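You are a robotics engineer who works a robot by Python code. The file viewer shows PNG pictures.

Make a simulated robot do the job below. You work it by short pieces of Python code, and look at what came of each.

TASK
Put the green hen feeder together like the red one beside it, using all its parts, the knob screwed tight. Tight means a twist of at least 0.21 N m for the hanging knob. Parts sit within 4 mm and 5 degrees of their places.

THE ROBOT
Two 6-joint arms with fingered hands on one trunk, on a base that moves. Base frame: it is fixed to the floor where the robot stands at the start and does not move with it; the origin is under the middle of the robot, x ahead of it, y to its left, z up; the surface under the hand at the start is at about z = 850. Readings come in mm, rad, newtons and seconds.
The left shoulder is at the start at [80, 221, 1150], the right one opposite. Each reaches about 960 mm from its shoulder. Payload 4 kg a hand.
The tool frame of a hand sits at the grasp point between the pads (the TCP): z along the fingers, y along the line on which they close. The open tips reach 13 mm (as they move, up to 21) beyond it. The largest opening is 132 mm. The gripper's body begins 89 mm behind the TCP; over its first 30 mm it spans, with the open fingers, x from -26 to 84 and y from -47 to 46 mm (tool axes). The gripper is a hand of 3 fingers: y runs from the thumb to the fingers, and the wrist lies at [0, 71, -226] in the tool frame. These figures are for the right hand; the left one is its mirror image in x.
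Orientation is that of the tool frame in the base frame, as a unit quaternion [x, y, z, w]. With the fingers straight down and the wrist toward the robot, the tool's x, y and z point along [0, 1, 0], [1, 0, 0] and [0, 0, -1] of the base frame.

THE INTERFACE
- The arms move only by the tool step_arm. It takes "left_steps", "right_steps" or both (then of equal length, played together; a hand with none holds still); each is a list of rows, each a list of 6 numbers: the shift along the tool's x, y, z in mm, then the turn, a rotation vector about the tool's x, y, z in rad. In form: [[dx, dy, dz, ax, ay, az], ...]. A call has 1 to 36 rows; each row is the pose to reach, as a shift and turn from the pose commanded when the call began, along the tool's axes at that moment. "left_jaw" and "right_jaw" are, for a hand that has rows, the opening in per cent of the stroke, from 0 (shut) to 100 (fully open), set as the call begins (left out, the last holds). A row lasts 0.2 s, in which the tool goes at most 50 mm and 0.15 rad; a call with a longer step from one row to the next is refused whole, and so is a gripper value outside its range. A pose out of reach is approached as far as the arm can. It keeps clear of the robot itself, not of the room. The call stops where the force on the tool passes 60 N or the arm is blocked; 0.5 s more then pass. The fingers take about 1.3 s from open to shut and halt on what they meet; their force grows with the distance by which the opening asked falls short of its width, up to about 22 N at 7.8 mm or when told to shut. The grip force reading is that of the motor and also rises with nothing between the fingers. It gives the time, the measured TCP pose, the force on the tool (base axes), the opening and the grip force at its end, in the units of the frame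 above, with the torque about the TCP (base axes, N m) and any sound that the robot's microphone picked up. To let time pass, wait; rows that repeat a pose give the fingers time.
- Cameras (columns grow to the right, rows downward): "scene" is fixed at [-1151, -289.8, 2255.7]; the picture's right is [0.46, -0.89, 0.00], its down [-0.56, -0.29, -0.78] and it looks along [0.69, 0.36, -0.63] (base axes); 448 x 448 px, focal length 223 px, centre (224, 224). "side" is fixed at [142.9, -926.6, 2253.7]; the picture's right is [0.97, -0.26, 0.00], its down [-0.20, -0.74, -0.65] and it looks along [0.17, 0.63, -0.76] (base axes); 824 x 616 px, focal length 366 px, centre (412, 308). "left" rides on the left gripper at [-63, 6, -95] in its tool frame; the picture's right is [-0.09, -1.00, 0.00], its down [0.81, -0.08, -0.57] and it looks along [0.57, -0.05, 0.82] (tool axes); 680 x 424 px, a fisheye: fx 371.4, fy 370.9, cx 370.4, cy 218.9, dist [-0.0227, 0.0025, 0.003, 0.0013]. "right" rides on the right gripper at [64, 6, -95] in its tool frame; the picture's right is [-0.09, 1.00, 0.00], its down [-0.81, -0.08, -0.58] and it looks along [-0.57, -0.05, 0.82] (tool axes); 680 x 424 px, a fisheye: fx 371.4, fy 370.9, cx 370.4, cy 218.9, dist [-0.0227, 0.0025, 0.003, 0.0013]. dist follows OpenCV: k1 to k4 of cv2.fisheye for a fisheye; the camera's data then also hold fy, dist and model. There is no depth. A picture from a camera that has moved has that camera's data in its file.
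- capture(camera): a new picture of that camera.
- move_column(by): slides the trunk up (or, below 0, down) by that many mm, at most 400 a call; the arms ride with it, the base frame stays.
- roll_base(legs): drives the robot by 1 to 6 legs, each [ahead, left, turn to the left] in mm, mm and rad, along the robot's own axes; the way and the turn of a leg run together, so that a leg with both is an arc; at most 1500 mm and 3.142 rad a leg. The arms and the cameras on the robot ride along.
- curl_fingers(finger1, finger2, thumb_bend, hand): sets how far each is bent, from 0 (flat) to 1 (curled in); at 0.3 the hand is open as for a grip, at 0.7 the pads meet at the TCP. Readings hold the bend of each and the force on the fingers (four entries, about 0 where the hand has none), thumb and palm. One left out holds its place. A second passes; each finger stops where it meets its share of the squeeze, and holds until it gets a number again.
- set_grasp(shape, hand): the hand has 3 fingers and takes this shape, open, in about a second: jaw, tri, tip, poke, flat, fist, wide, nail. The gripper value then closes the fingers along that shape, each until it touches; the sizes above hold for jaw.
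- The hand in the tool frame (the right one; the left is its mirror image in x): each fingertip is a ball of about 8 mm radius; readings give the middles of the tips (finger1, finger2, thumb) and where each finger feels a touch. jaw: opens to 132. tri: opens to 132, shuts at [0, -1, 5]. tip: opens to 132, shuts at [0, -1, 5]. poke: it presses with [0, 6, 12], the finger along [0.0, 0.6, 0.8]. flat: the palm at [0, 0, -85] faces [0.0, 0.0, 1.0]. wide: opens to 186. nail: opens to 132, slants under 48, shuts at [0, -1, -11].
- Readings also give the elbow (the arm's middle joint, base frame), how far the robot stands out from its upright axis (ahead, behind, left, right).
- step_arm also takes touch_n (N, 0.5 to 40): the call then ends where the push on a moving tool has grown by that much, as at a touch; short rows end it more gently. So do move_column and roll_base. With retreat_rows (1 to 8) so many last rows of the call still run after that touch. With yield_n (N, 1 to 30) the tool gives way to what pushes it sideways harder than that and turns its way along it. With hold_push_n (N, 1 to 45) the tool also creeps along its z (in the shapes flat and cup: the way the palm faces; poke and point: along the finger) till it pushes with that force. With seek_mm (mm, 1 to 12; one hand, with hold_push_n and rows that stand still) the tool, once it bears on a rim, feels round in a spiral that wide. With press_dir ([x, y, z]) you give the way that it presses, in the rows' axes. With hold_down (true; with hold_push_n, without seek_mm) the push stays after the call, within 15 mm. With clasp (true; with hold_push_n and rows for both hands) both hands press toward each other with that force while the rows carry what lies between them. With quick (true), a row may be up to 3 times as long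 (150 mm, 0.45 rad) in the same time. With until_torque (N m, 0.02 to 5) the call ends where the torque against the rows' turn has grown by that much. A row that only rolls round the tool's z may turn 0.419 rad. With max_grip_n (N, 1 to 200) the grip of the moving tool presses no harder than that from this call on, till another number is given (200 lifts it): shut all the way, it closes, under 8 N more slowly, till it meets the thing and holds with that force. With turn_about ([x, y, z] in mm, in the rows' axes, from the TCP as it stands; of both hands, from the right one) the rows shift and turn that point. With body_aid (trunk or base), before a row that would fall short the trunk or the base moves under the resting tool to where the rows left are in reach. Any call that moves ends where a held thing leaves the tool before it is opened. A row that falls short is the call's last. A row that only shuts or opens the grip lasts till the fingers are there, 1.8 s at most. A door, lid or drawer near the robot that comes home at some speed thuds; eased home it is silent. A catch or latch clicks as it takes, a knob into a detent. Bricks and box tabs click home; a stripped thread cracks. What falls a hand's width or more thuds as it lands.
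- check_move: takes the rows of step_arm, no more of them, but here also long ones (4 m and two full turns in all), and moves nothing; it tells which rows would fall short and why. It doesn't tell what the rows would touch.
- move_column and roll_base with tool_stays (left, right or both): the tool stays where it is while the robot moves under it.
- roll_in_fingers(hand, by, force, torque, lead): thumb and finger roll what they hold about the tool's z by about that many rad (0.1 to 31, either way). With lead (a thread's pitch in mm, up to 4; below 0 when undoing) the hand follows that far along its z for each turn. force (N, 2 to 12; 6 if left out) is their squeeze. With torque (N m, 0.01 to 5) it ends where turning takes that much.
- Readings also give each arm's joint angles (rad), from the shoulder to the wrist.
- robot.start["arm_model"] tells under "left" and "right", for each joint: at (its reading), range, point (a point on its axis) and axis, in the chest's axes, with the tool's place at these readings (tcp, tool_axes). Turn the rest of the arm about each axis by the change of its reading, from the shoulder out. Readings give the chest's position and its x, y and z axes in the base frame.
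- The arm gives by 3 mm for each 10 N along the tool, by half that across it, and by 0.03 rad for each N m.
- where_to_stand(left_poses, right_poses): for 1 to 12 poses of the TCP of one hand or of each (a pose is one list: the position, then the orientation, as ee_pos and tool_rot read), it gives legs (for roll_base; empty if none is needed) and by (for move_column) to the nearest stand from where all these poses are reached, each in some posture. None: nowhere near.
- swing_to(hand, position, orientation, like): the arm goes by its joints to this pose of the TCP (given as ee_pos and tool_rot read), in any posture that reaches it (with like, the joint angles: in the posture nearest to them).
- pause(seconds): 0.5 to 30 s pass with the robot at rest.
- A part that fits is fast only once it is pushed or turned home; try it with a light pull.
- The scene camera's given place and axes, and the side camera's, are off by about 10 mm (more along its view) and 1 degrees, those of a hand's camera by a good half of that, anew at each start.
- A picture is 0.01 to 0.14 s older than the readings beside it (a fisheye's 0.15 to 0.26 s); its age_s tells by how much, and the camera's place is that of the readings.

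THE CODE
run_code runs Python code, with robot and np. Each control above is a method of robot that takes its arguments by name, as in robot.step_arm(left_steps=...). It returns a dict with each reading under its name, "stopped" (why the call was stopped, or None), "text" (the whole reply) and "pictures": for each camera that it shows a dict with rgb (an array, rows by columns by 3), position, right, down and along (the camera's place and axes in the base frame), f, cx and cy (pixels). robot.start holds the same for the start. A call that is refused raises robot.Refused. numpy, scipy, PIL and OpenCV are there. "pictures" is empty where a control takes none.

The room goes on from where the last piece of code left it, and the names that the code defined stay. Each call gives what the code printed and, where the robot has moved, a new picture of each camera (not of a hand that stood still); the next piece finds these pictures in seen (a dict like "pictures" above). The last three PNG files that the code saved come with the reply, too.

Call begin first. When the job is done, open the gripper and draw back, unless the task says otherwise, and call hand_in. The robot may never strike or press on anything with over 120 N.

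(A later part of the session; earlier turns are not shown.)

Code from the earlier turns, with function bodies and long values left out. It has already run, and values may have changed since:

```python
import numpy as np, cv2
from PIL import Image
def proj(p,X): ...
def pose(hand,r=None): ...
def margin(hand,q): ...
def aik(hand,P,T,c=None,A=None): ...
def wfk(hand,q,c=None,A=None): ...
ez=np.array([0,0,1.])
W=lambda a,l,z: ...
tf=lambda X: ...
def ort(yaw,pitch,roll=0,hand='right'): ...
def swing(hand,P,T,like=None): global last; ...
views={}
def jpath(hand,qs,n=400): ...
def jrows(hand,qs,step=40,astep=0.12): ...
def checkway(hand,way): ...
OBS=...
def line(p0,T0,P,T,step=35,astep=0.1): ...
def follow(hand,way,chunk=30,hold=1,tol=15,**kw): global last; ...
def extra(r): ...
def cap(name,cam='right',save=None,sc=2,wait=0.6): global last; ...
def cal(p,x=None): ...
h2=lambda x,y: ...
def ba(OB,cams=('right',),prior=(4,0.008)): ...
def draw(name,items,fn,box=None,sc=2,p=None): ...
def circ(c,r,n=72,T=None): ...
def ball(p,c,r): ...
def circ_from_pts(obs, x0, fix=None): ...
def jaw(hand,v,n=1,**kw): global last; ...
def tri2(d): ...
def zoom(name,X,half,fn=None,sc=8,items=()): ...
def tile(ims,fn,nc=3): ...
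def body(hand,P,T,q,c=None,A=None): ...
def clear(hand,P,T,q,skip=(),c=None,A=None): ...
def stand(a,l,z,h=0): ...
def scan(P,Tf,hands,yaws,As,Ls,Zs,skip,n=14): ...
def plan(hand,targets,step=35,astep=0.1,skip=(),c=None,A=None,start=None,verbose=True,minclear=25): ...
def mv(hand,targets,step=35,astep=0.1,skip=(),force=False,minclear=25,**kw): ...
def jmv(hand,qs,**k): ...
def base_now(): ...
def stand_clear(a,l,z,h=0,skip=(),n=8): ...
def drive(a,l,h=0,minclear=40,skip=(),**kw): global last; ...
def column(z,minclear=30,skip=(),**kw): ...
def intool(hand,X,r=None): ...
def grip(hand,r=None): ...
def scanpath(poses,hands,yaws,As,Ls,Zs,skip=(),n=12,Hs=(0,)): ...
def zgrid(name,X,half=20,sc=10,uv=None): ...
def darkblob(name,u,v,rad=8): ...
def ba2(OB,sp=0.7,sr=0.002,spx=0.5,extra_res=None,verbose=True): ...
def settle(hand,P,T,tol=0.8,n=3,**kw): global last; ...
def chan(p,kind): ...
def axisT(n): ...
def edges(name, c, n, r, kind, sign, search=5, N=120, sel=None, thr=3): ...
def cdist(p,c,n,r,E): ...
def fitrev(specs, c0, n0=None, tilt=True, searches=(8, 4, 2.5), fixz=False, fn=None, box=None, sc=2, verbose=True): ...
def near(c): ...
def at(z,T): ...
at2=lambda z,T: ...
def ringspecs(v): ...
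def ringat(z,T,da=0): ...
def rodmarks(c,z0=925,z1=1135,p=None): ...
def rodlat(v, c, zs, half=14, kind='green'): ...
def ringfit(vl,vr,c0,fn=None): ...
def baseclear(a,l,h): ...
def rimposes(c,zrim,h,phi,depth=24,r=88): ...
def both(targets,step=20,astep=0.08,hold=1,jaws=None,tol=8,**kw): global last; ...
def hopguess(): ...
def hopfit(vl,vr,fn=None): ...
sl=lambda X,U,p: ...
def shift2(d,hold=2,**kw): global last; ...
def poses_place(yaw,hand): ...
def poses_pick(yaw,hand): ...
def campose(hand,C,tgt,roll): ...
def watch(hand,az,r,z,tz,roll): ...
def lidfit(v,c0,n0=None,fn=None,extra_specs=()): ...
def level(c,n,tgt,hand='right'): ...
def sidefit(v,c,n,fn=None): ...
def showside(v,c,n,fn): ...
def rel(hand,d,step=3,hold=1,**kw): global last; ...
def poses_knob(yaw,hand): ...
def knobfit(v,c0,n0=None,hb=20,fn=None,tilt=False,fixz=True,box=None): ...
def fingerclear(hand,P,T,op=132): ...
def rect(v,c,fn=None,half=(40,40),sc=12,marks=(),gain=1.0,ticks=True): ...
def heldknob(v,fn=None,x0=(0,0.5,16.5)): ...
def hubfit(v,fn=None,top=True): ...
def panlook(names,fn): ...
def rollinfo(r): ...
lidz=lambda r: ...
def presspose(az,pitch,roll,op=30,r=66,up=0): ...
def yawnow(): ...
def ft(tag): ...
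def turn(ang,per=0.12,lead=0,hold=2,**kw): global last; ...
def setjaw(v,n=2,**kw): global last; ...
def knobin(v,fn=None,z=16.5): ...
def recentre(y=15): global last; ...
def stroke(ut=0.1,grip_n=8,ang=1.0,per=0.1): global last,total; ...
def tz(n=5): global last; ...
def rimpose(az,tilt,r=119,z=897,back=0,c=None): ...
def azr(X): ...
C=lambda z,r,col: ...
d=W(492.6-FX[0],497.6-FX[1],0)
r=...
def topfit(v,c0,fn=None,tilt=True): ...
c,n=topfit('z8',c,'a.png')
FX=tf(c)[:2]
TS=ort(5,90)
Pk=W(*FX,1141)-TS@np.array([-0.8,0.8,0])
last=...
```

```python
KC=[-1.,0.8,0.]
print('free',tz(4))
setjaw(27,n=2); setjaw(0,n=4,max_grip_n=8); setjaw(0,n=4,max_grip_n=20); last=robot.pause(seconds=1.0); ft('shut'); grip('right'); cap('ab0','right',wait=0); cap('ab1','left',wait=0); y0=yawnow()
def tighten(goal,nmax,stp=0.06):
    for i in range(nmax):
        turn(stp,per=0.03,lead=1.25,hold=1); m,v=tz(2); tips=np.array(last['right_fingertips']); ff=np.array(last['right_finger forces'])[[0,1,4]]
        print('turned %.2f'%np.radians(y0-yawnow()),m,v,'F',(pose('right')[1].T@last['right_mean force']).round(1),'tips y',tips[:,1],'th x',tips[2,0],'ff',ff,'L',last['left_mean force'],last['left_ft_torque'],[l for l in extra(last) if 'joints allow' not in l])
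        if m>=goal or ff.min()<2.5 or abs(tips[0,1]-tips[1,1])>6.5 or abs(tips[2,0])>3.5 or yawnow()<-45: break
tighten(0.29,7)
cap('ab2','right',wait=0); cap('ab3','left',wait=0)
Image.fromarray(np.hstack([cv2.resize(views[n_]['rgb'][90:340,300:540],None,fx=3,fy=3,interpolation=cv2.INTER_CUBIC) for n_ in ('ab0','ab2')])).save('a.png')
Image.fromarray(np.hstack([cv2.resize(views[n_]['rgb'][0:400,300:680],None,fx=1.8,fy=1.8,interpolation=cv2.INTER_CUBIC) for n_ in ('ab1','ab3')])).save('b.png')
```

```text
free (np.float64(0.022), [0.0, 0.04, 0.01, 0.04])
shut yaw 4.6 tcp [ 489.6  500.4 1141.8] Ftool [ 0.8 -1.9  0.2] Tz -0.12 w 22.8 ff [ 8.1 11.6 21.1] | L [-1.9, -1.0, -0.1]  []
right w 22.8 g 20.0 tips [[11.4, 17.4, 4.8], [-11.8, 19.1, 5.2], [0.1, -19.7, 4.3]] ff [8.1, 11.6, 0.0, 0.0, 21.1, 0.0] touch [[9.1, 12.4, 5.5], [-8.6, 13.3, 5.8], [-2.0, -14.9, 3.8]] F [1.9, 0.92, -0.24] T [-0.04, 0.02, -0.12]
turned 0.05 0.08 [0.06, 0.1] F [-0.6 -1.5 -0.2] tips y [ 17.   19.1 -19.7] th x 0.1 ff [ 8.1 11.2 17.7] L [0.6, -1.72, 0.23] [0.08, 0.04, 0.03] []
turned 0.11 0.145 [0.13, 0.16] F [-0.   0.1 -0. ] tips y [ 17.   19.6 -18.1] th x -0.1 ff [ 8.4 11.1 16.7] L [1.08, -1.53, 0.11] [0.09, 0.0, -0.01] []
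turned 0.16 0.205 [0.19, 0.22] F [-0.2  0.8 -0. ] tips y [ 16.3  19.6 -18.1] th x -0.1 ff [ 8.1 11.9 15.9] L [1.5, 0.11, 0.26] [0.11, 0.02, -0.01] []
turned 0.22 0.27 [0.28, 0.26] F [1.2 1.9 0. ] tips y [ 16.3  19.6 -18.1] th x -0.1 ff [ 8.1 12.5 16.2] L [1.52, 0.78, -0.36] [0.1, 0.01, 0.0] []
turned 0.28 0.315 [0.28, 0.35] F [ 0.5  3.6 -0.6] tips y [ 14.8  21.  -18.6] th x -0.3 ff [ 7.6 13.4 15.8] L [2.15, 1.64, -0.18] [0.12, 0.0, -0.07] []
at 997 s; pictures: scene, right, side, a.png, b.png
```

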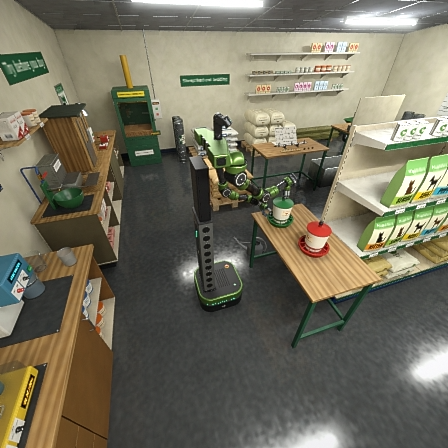

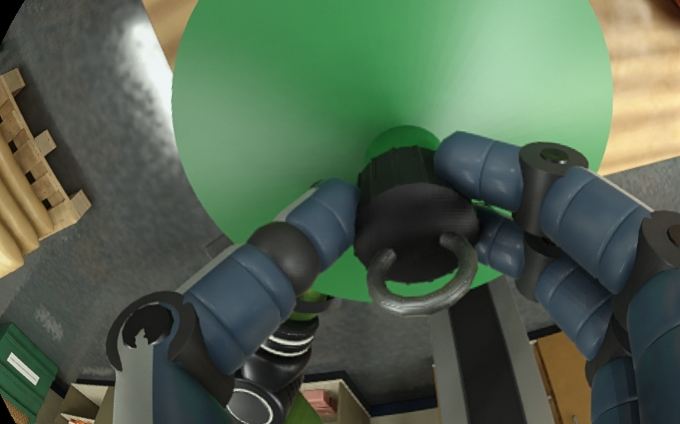

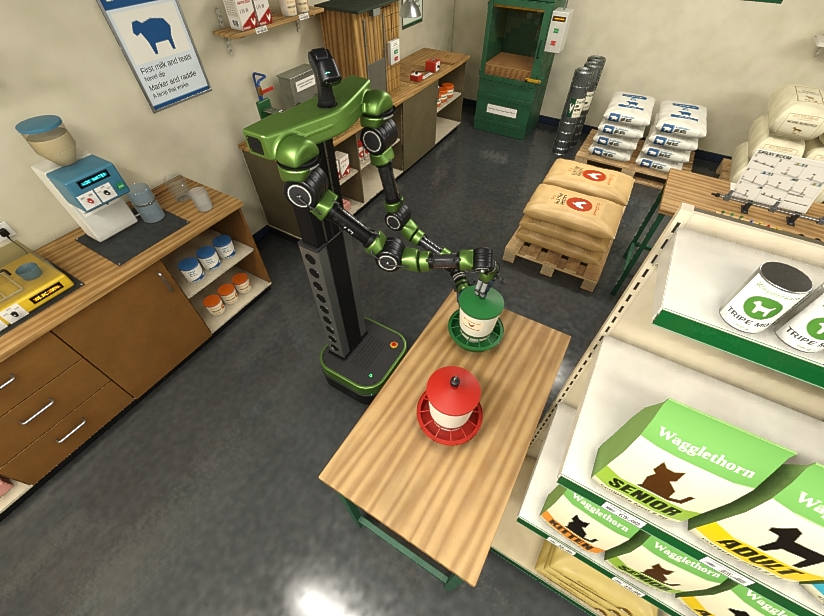

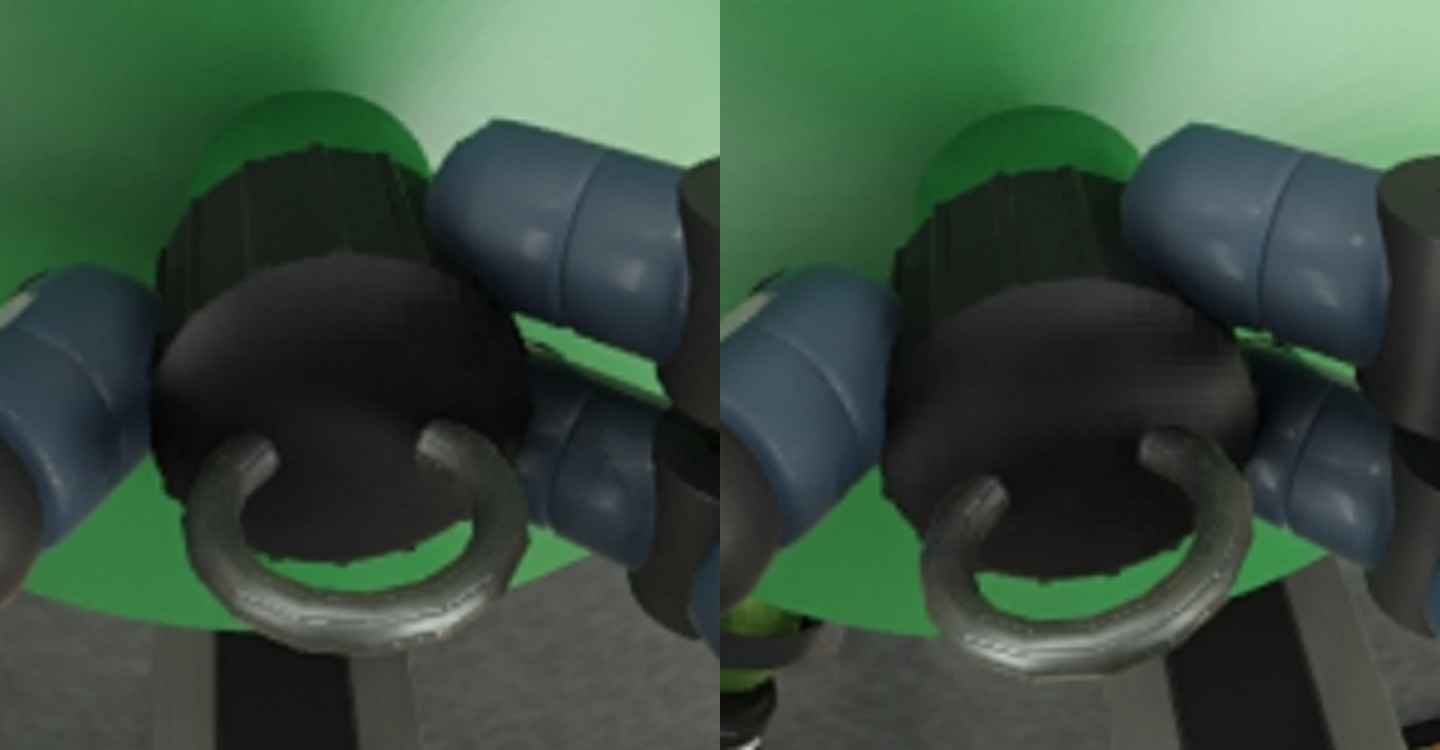

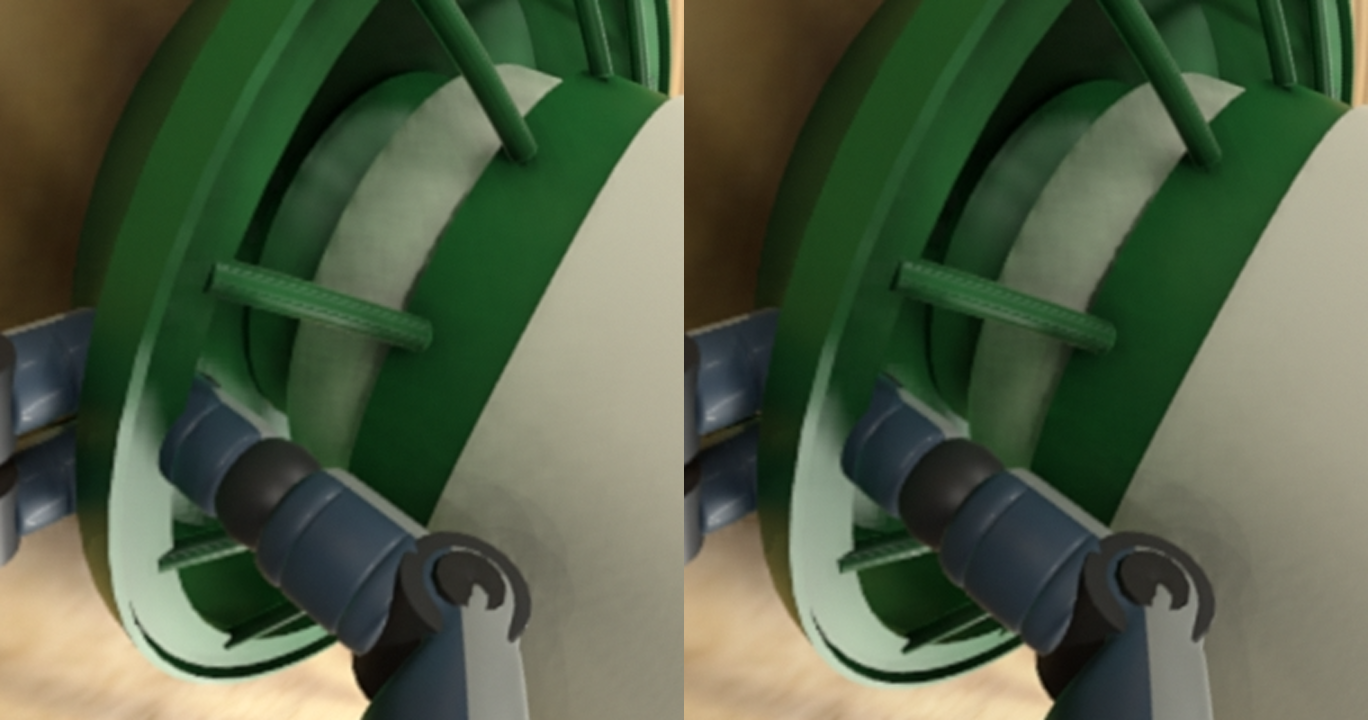

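```python
m,v=tz(4); print('held',m,v,last['right_mean force'],last['right_fingertips'],[l for l in extra(last) if 'joints allow' not in l])
setjaw(42,n=3); ft('open')
m0,v0=tz(6); print('free',m0,v0)
cap('ac0','right',wait=0,save='a.png'); print(knobin('ac0',z=17.3)); grip('left')
```

```text
held 0.32 [0.33, 0.31, 0.32, 0.32] [-2.8, -1.38, 0.54] [[11.5, 14.8, 3.7], [-11.8, 21.0, 4.6], [-0.3, -18.6, 4.0]] []
open yaw -12.1 tcp [ 490.3  499.4 1140.4] Ftool [ 0.5  0.8 -0.2] Tz 0.02 w 55.7 ff [0. 0. 0.] | L [0.1, 0.5, -0.7]  []
free -0.008 [-0.03, -0.04, -0.01, 0.03, -0.02, 0.02]
(array([-5.34,  8.16, 17.89]), array([ 690.41,    0.69, 1122.47]), (np.float64(9.315173926494603), np.float64(-4.5), np.float64(6.0)))
left w 6.1 g 12.3 tips [[-11.2, 6.3, 3.7], [12.6, 5.9, 2.5], [0.2, -8.5, 2.1]] ff [2.9, 4.5, 0.0, 0.0, 6.8, 0.0] touch [[-11.1, 1.9, 2.3], [9.6, 3.3, 6.2], [0.3, -6.7, 0.4]] F [-0.08, -0.09, 0.06] T [0.08, 0.0, -0.04]
at 1003 s; pictures: scene, right, side, a.png
```

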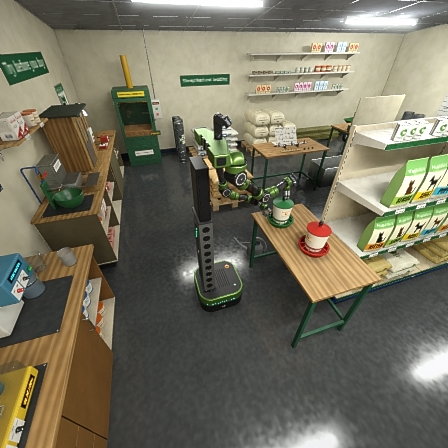

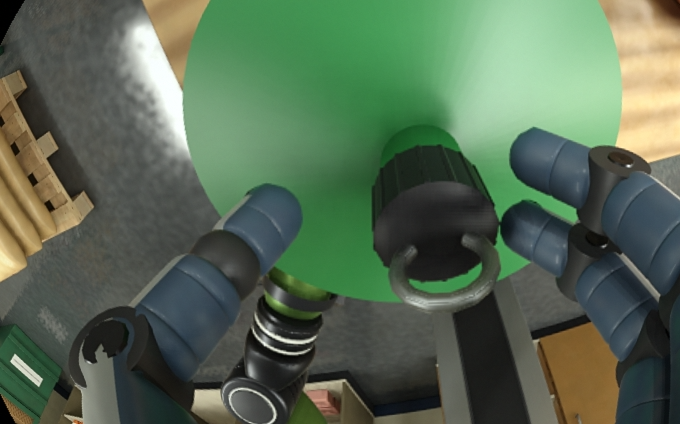

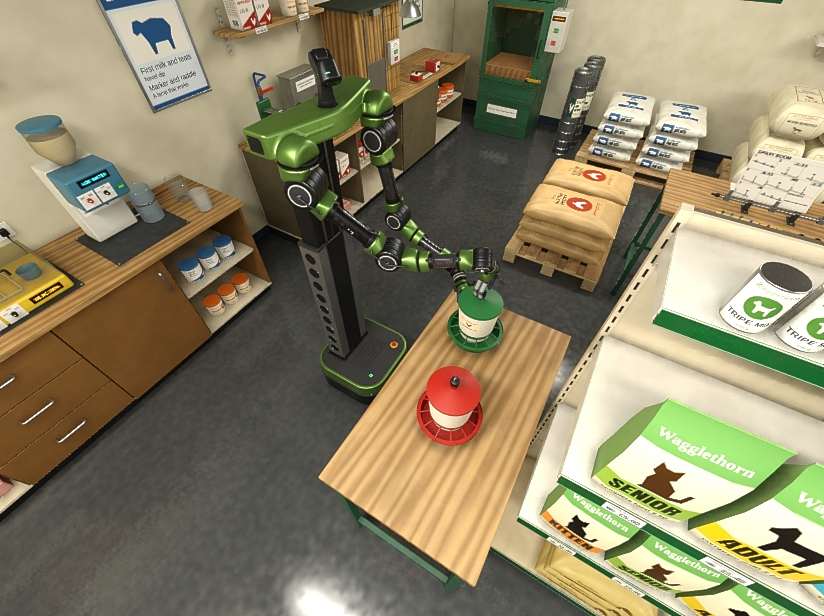

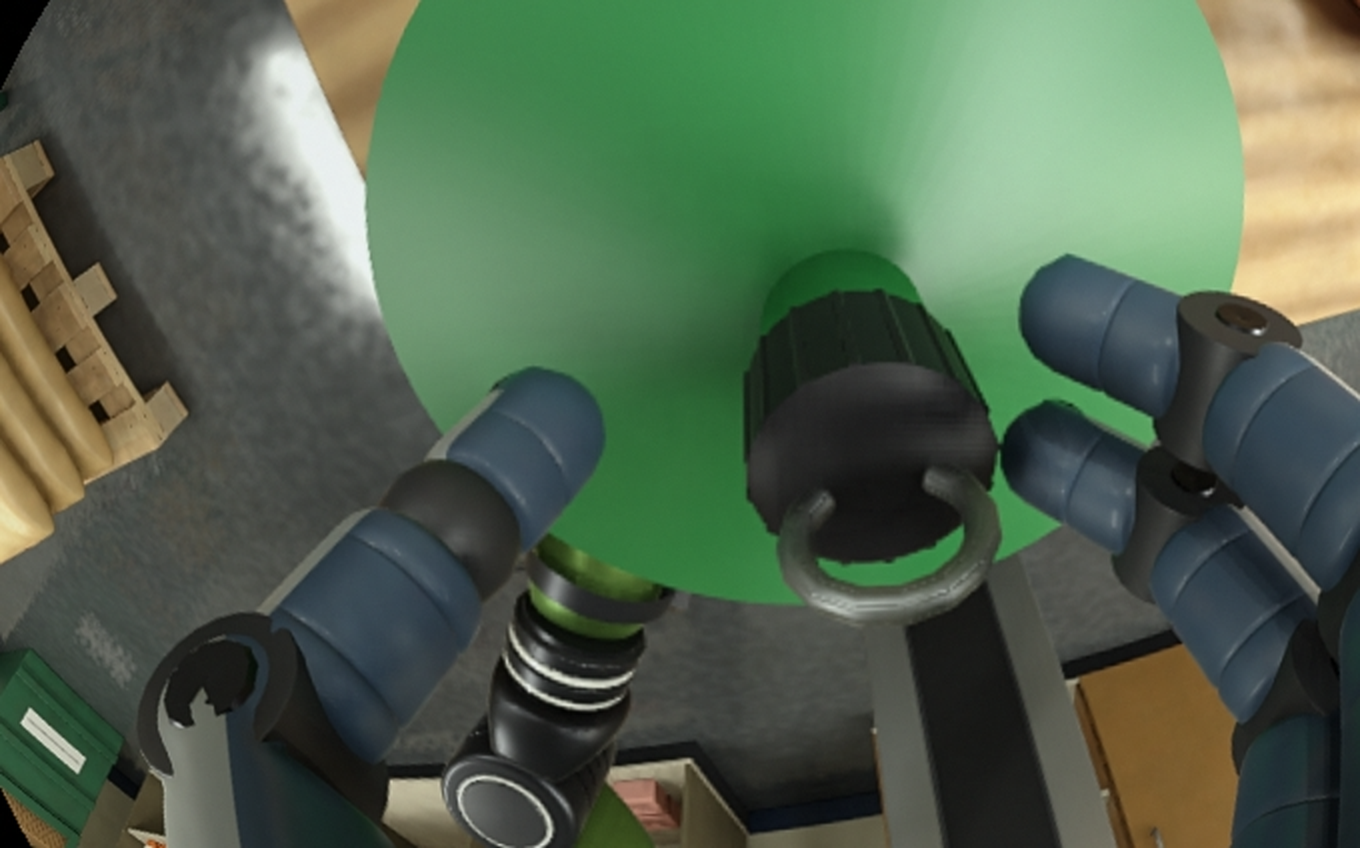

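```python
P,T=pose('right')
rel('right',T@np.array([-3.,6,0]),step=4,touch_n=2.5)
rel('right',ez*75,step=10,touch_n=3)
cap('ac1','left',wait=0.3)
jaw('left',22,n=3); last=robot.pause(seconds=0.6); grip('left')
cap('ac2','left',wait=0)
Image.fromarray(np.hstack([cv2.resize(views[n_]['rgb'][0:424,230:680],None,fx=1.6,fy=1.6,interpolation=cv2.INTER_CUBIC) for n_ in ('ac1','ac2')])).save('a.png')
```

```text
t 1004.4 stopped None base [178.4, 457.3, -0.793] chest z 1579.3
  right [693.2, 0.3, 1141.7] [0.876, -0.482, 0.002, -0.002] F [-0.9, -0.7, -1.2] T [0.01, 0.0, -0.01] w 55.7 g 0.0 q [-0.321, 0.723, 0.0, 1.089, 0.595, -1.431, 2.135]
[ 485.72  494.57 1141.7 ] []
t 1007.9 stopped None base [178.4, 457.3, -0.793] chest z 1579.3
  right [693.5, 0.5, 1216.7] [0.876, -0.482, 0.001, -0.002] F [-0.6, 0.1, -0.4] T [-0.01, 0.03, -0.03] w 55.7 g 0.2 q [-0.323, 0.777, 0.0, 1.216, 0.588, -1.58, 2.236]
[ 485.79  494.93 1216.7 ] []
Traceback (most recent call last):
  File "code142", line 4, in <module>
    cap('ac1','left',wait=0.3)
    ~~~^^^^^^^^^^^^^^^^^^^^^^^
  File "code17", line 30, in cap
    if wait: last=robot.pause(seconds=wait)
                  ~~~~~~~~~~~^^^^^^^^^^^^^^
Refused: 0.3 is not a number from 0.5 to 30
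at 1008 s; pictures: scene, right, side
```

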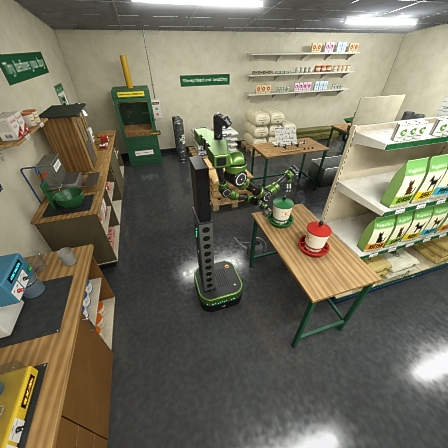

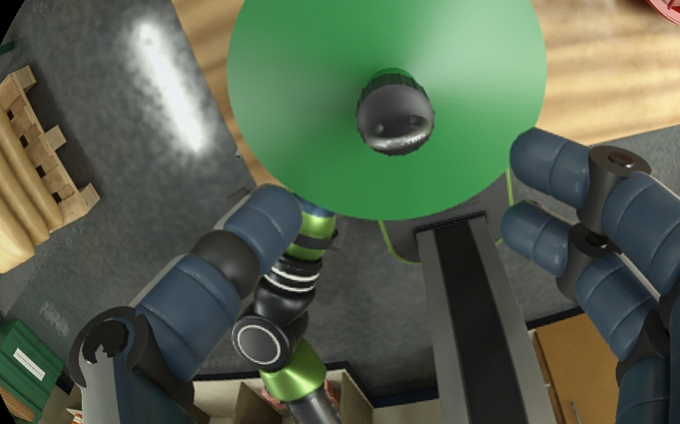

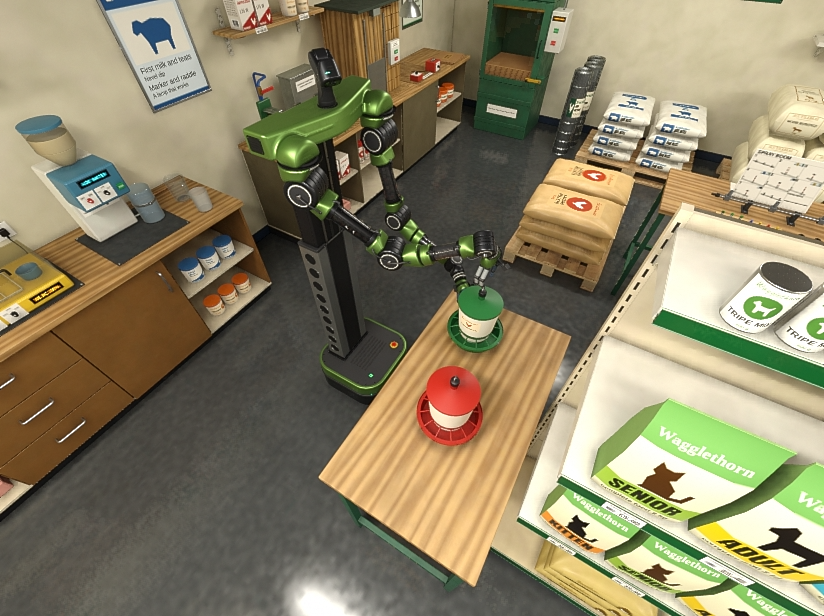

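```python
cap('ac1','left',wait=0.5)
jaw('left',22,n=3); last=robot.pause(seconds=0.6); grip('left')
cap('ac2','left',wait=0)
Image.fromarray(np.hstack([cv2.resize(views[n_]['rgb'][0:424,230:680],None,fx=1.6,fy=1.6,interpolation=cv2.INTER_CUBIC) for n_ in ('ac1','ac2')])).save('a.png')
```

```text
left jaw 22 w 29.8 g 0.0 tips [[-11.6, 23.4, 5.0], [11.6, 23.0, 4.7], [0.2, -23.1, 4.3]] ff [0.0, 0.0, 0.0, 0.1, 0.1, 0.1] bend [0.61, 0.61, 0.61] F [0.7, 0.4, 0.1] ["left joints allow a turn about the tool's z of: [5.236, -0.698]"]
left w 30.1 g 0.0 tips [[-11.6, 23.4, 5.0], [11.6, 23.0, 4.7], [0.2, -23.1, 4.3]] ff [0.0, 0.0, 0.0, 0.1, 0.1, 0.0] touch None F [-0.16, 0.21, -0.32] T [-0.03, -0.05, -0.02]
at 1011 s; pictures: scene, left, side, a.png
```

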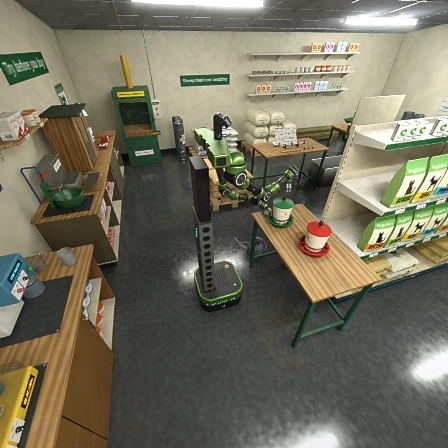

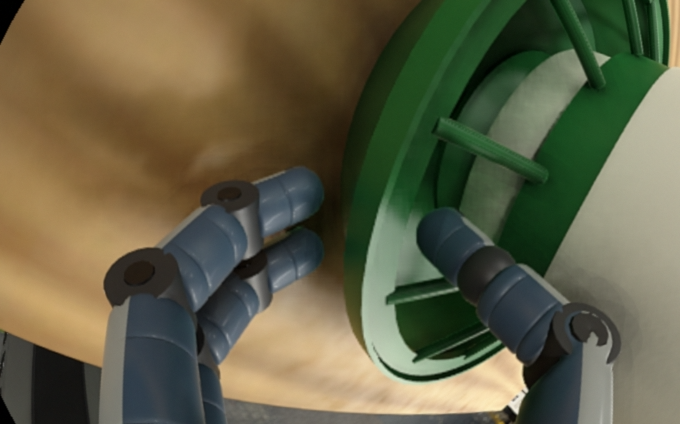

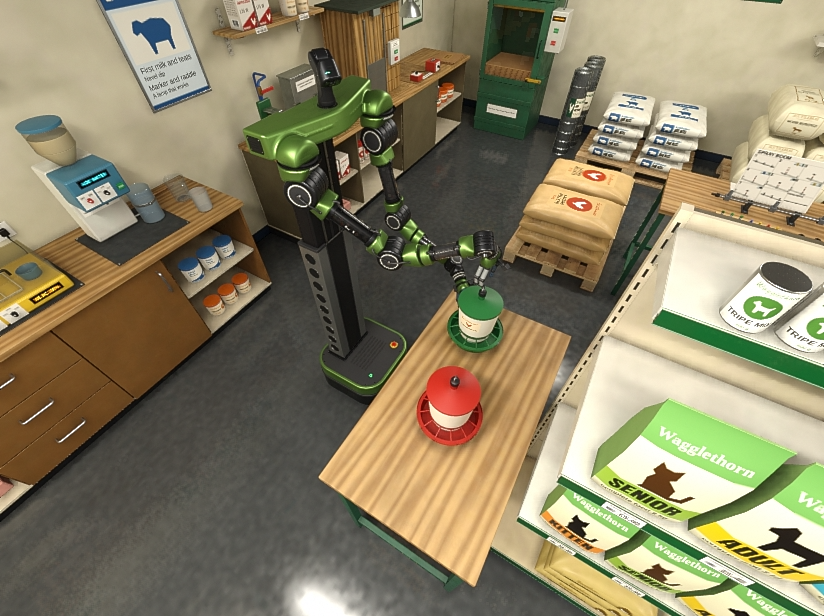

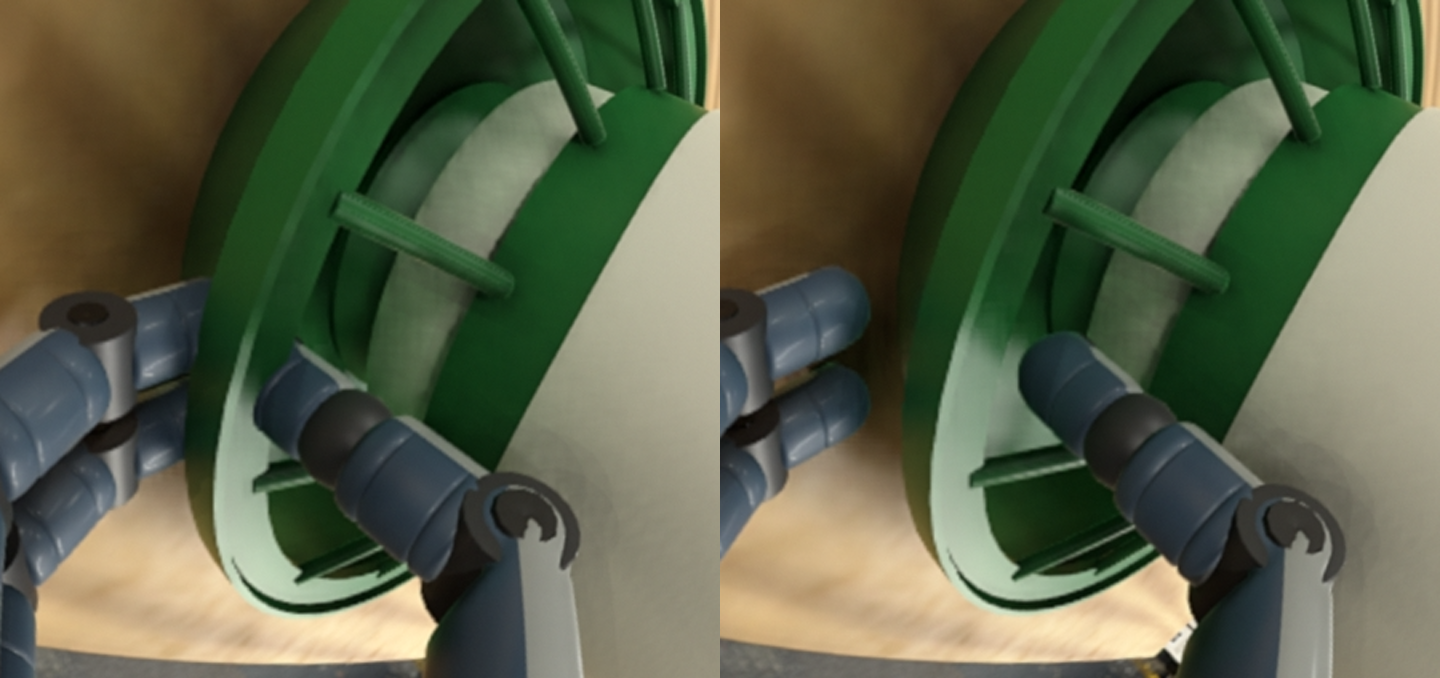

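```python
P,T=pose('left')
r=rel('left',-T[:,2]*40,step=5,touch_n=2.5); assert not r['stopped']
r=rel('left',-T[:,2]*60+W(-23,19,0),step=15,touch_n=4); assert not r['stopped']
jaw('left',90,n=2)
cap('ad1','left'); cap('ad2','right',wait=0)
c,n=topfit('ad2',W(484,493,1124)); FX=tf(c)[:2]; ROD=FX.copy()
for k_ in('green','rod','pan','collar'): OBS[k_]=(FX[0],FX[1])+OBS[k_][2:]
C=lambda z,r,col:(circ(W(*FX,z),r,160),col)
draw('ad1',[C(900,128.5,(255,0,255)),C(890,128.5,(255,255,0)),C(897.5,113,(255,0,0)),C(928,77,(0,0,255)),C(879,71,(0,255,255)),C(1071,96,(0,255,255))],'a.png')
```

```text
t 1012.9 stopped None base [178.4, 457.3, -0.793] chest z 1579.4
  left [689.1, 142.4, 924.4] [-0.035, 0.958, -0.283, 0.012] F [0.1, 0.4, 0.3] T [0.03, -0.02, 0.0] w 30.1 g 0.1 q [0.103, 0.009, 0.0, 1.29, 1.422, -0.771, 1.478]
[381.5  591.26 924.4 ] []
t 1016.6 stopped None base [178.4, 457.3, -0.793] chest z 1578.4
  left [682.3, 206.2, 974.9] [-0.036, 0.958, -0.284, 0.011] F [-0.1, 0.3, -0.1] T [-0.01, -0.02, 0.0] w 30.1 g 0.1 q [0.244, -0.143, 0.0, 1.6, 1.286, -0.941, 1.642]
[331.24 631.14 974.9 ] []
left jaw 90 w 118.8 g 0.0 tips [[-11.6, 68.0, 4.1], [11.5, 67.5, 4.4], [-0.1, -68.4, 3.4]] ff [0.1, 0.0, 0.0, 0.0, 0.0, 0.0] bend [0.34, 0.34, 0.34] F [-0.1, -0.2, 0.0] ["left joints allow a turn about the tool's z of: [5.236, -0.698]"]
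fit c [ 484.96  493.38 1123.71] tilt deg (a,l) [0.34 0.35] n [62, 63, 46] med res 0.37
at 1019 s; pictures: scene, left, side, a.png
```

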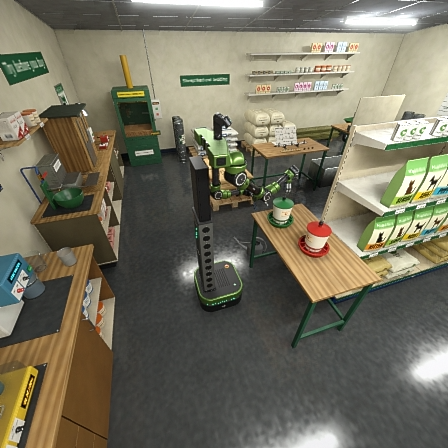

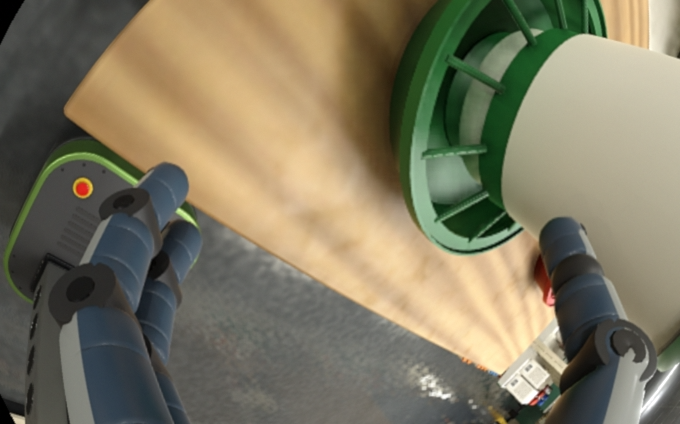

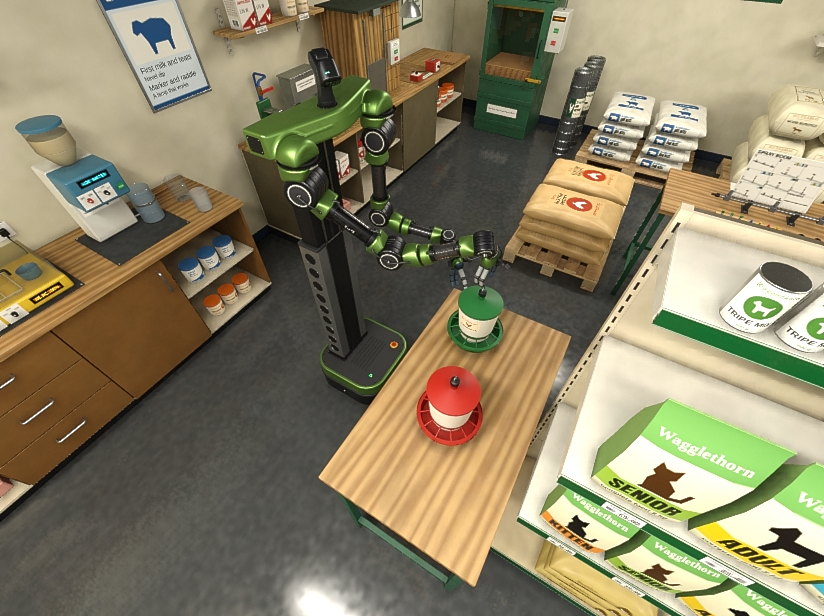

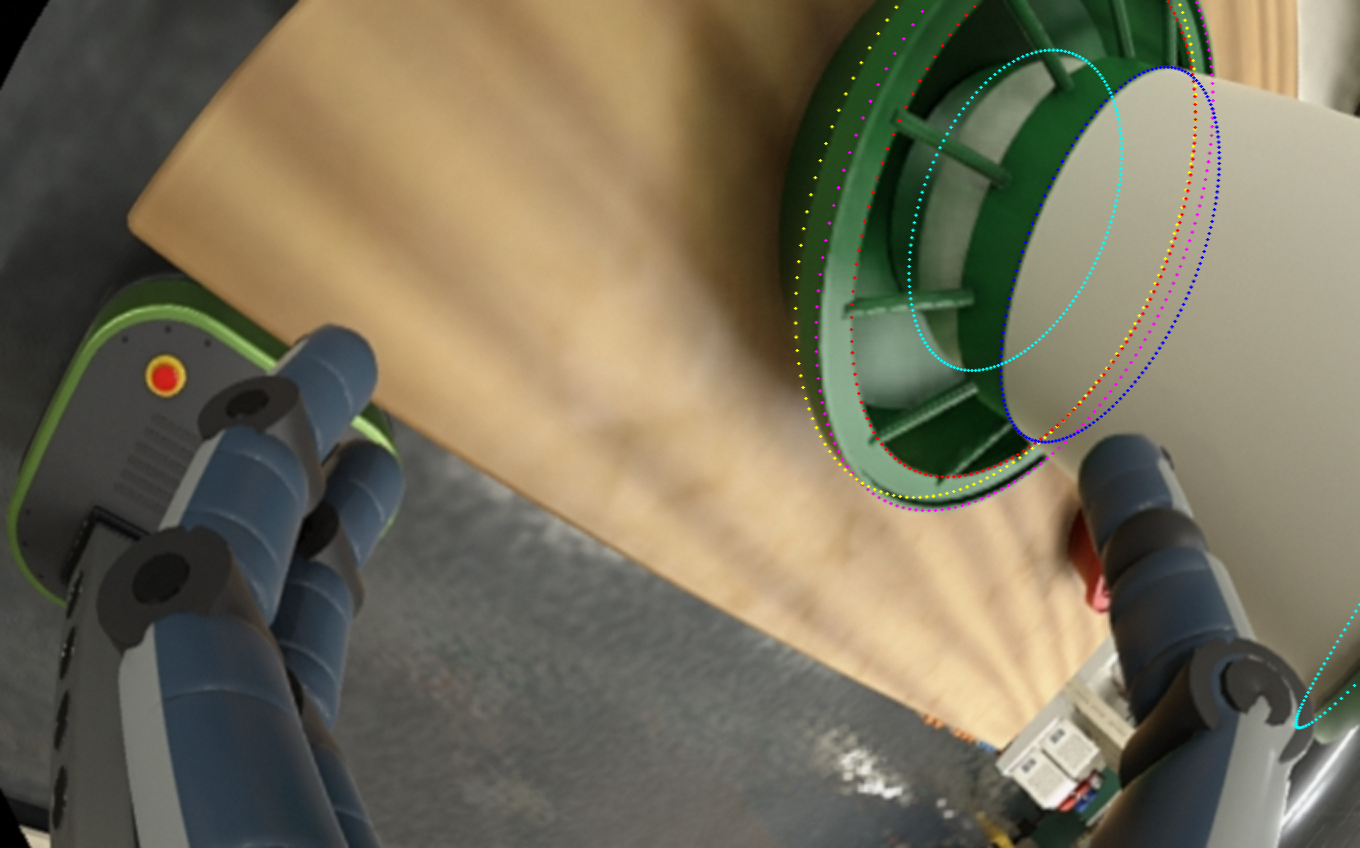

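```python
rel('right',ez*30,step=15)
jaw('right',90,n=2)
drive(-420,330,0,minclear=40)
for hand in('left','right'):
  for roll in range(-180,180,30):
    P,T=campose(hand,W(130,290,1090),W(530,280,1020),roll)
    for q in aik(hand,P,T):
        if margin(hand,q)>0.25 and q[5]<-0.2: print(hand,roll,q,round(margin(hand,q),2),tf(P).round())
print(last['left_joint angles'],last['right_joint angles'],tf(pose('left')[0]),tf(pose('right')[0]))
```

```text
t 1019.4 stopped None base [178.4, 457.3, -0.793] chest z 1578.4
  right [693.9, 1.9, 1246.8] [0.876, -0.482, 0.002, -0.001] F [-0.4, 0.5, -0.4] T [0.02, 0.05, -0.02] w 55.7 g 0.0 q [-0.323, 0.808, 0.0, 1.248, 0.59, -1.632, 2.272]
[ 485.07  496.2  1246.8 ] []
right jaw 90 w 119.9 g 0.1 tips [[12.1, 67.3, 4.5], [-12.0, 68.3, 6.1], [-0.4, -69.4, 4.2]] ff [0.1, 0.0, 0.1, 0.0, 0.1, 0.0] bend [0.34, 0.34, 0.34] F [-0.5, 0.7, -0.2] ["right joints allow a turn about the tool's z of: [0.698, -0.873]"]
{'left': ((126, 'palm', 'green'), array([107., 510., 976.])), 'right': ((147, 'cam', 'rod'), array([ 259.,  375., 1249.]))}
t 1023.3 stopped None base [-56.3, 529.0, -0.79] chest z 1580.0
  left [445.8, 279.9, 972.6] [-0.037, 0.958, -0.284, 0.011] F [-0.3, -0.5, -0.3] T [-0.04, 0.0, -0.01] w 118.9 g 0.0 q [0.243, -0.141, 0.0, 1.599, 1.286, -0.939, 1.642]
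  right [457.1, 75.7, 1246.3] [0.877, -0.481, 0.001, -0.002] F [-0.3, -1.0, 0.6] T [-0.02, 0.01, 0.0] w 119.9 g 0.1 q [-0.323, 0.81, 0.0, 1.243, 0.59, -1.632, 2.271]
(array([-416.73,  330.68]), 0.0040000000000000036) []
left -180 [-0.68  0.42  0.    1.17 -1.05 -1.51 -0.68] 0.5 [ 242.  288. 1068.]
left -150 [-0.76  0.56  0.    0.8  -1.44 -1.57 -0.76] 0.44 [ 242.  289. 1068.]
left 30 [-0.35  0.23  0.    0.87  2.11 -0.63 -1.41] 0.76 [ 243.  286. 1072.]
left 60 [-0.3   0.14  0.    1.21  1.01 -0.6  -0.72] 1.18 [ 242.  285. 1071.]
left 90 [-0.33  0.14  0.    1.41  0.28 -0.88 -0.41] 1.13 [ 242.  285. 1070.]
left 120 [-0.43  0.21  0.    1.48 -0.21 -1.18 -0.42] 0.83 [ 242.  285. 1069.]
left 150 [-0.56  0.31  0.    1.39 -0.64 -1.39 -0.54] 0.61 [ 242.  286. 1068.]
right -180 [-0.54  0.29  0.    1.37 -1.04 -1.47 -0.78] 0.54 [ 243.  287. 1068.]
right -150 [-0.4   0.2   0.    1.54 -0.6  -1.37 -0.65] 0.64 [ 243.  288. 1068.]
right -120 [-0.25  0.12  0.    1.59 -0.14 -1.18 -0.55] 0.83 [ 243.  289. 1069.]
right -90 [-0.14  0.07  0.    1.5   0.38 -0.93 -0.57] 1.06 [ 243.  289. 1070.]
right -60 [-0.1   0.07  0.    1.29  1.06 -0.73 -0.82] 1.23 [ 243.  289. 1071.]
right -30 [-0.15  0.14  0.    0.98  1.95 -0.74 -1.29] 0.92 [ 243.  289. 1072.]
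right 120 [-0.68  0.49  0.    0.7  -1.84 -1.56 -0.93] 0.45 [ 243.  285. 1069.]
right 150 [-0.63  0.38  0.    1.09 -1.45 -1.51 -0.88] 0.5 [ 243.  286. 1069.]
[0.243, -0.141, 0.0, 1.599, 1.286, -0.939, 1.642] [-0.323, 0.81, 0.0, 1.243, 0.59, -1.632, 2.271] [112.89 514.14 972.6 ] [ 266.44  379.05 1246.3 ]
at 1023 s; pictures: scene, right, left, side
```

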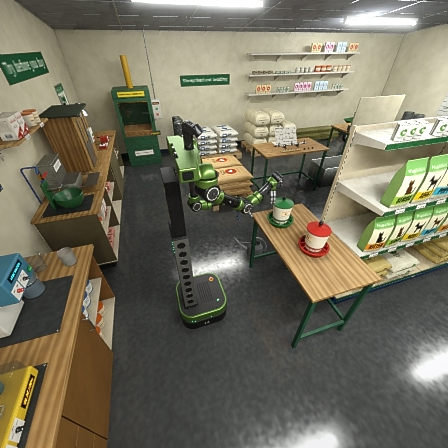

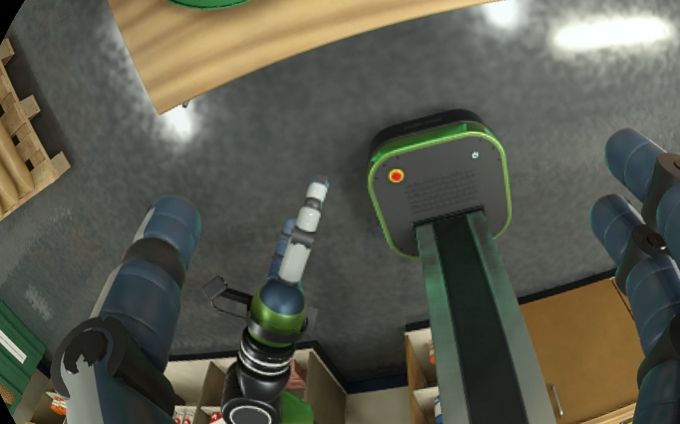

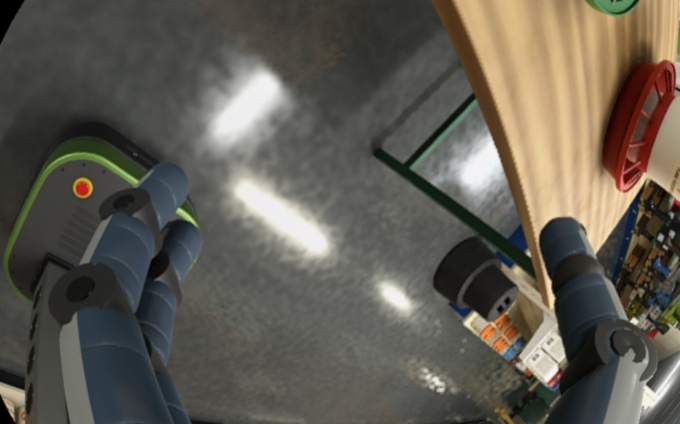

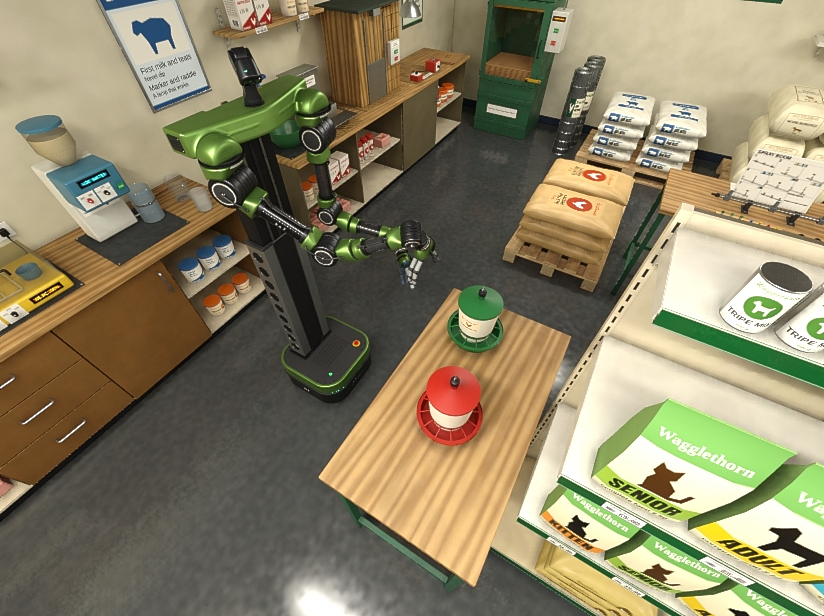

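```python
Cg=W(FX[0]-304,FX[1]+22,985); P,T=campose('left',Cg,W(*FX,1000),90)
qs=[q for q in aik('left',P,T) if q[5]<0]; print(qs,tf(P),fingerclear('left',P,T,120))
way=jrows('left',[qs[0]],35,0.1); print(min(fingerclear('left',p,T_,120) for p,T_,q in way),min(p[2] for p,T_,q in way))
jmv('left',[qs[0]],minclear=50)
cap('ae1','left')
a_=rect('ae1',W(*FX,1000),None,half=(150,185),sc=2.4,gain=1.3,ticks=False); b_=rect('v5',W(571,62,1000),None,half=(150,185),sc=2.4,gain=1.3,ticks=False)
im=np.hstack([a_,b_])
for z in (1166,1144,1124,1081,928,900): y=int((185-(z-1000))*2.4); im[y,::6]=(255,255,0); cv2.putText(im,str(z),(700,y-2),0,0.45,(255,255,0),1)
Image.fromarray(im).save('a.png')
```

```text
[array([ 0.19,  0.38,  0.  ,  0.7 ,  1.12, -0.67, -1.71])] [294.48 504.6  990.2 ] 43
43 957.2464289821355
jmv n 29 clear (102, 'palm', 'table') min tcp z 957 end [294.57 504.77 989.96]
t 1030.8 stopped None base [-56.2, 529.0, -0.79] chest z 1580.1
  left [567.3, 145.0, 989.6] [0.694, -0.008, 0.075, 0.716] F [0.0, -0.6, -0.1] T [-0.02, -0.02, -0.04] w 118.9 g 0.2 q [0.195, 0.367, 0.0, 0.737, 1.093, -0.686, -1.679]
right dir [-0.04 -1.    0.  ]
right dir [-0.11 -0.99  0.  ]
at 1031 s; pictures: scene, left, side, a.png
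```

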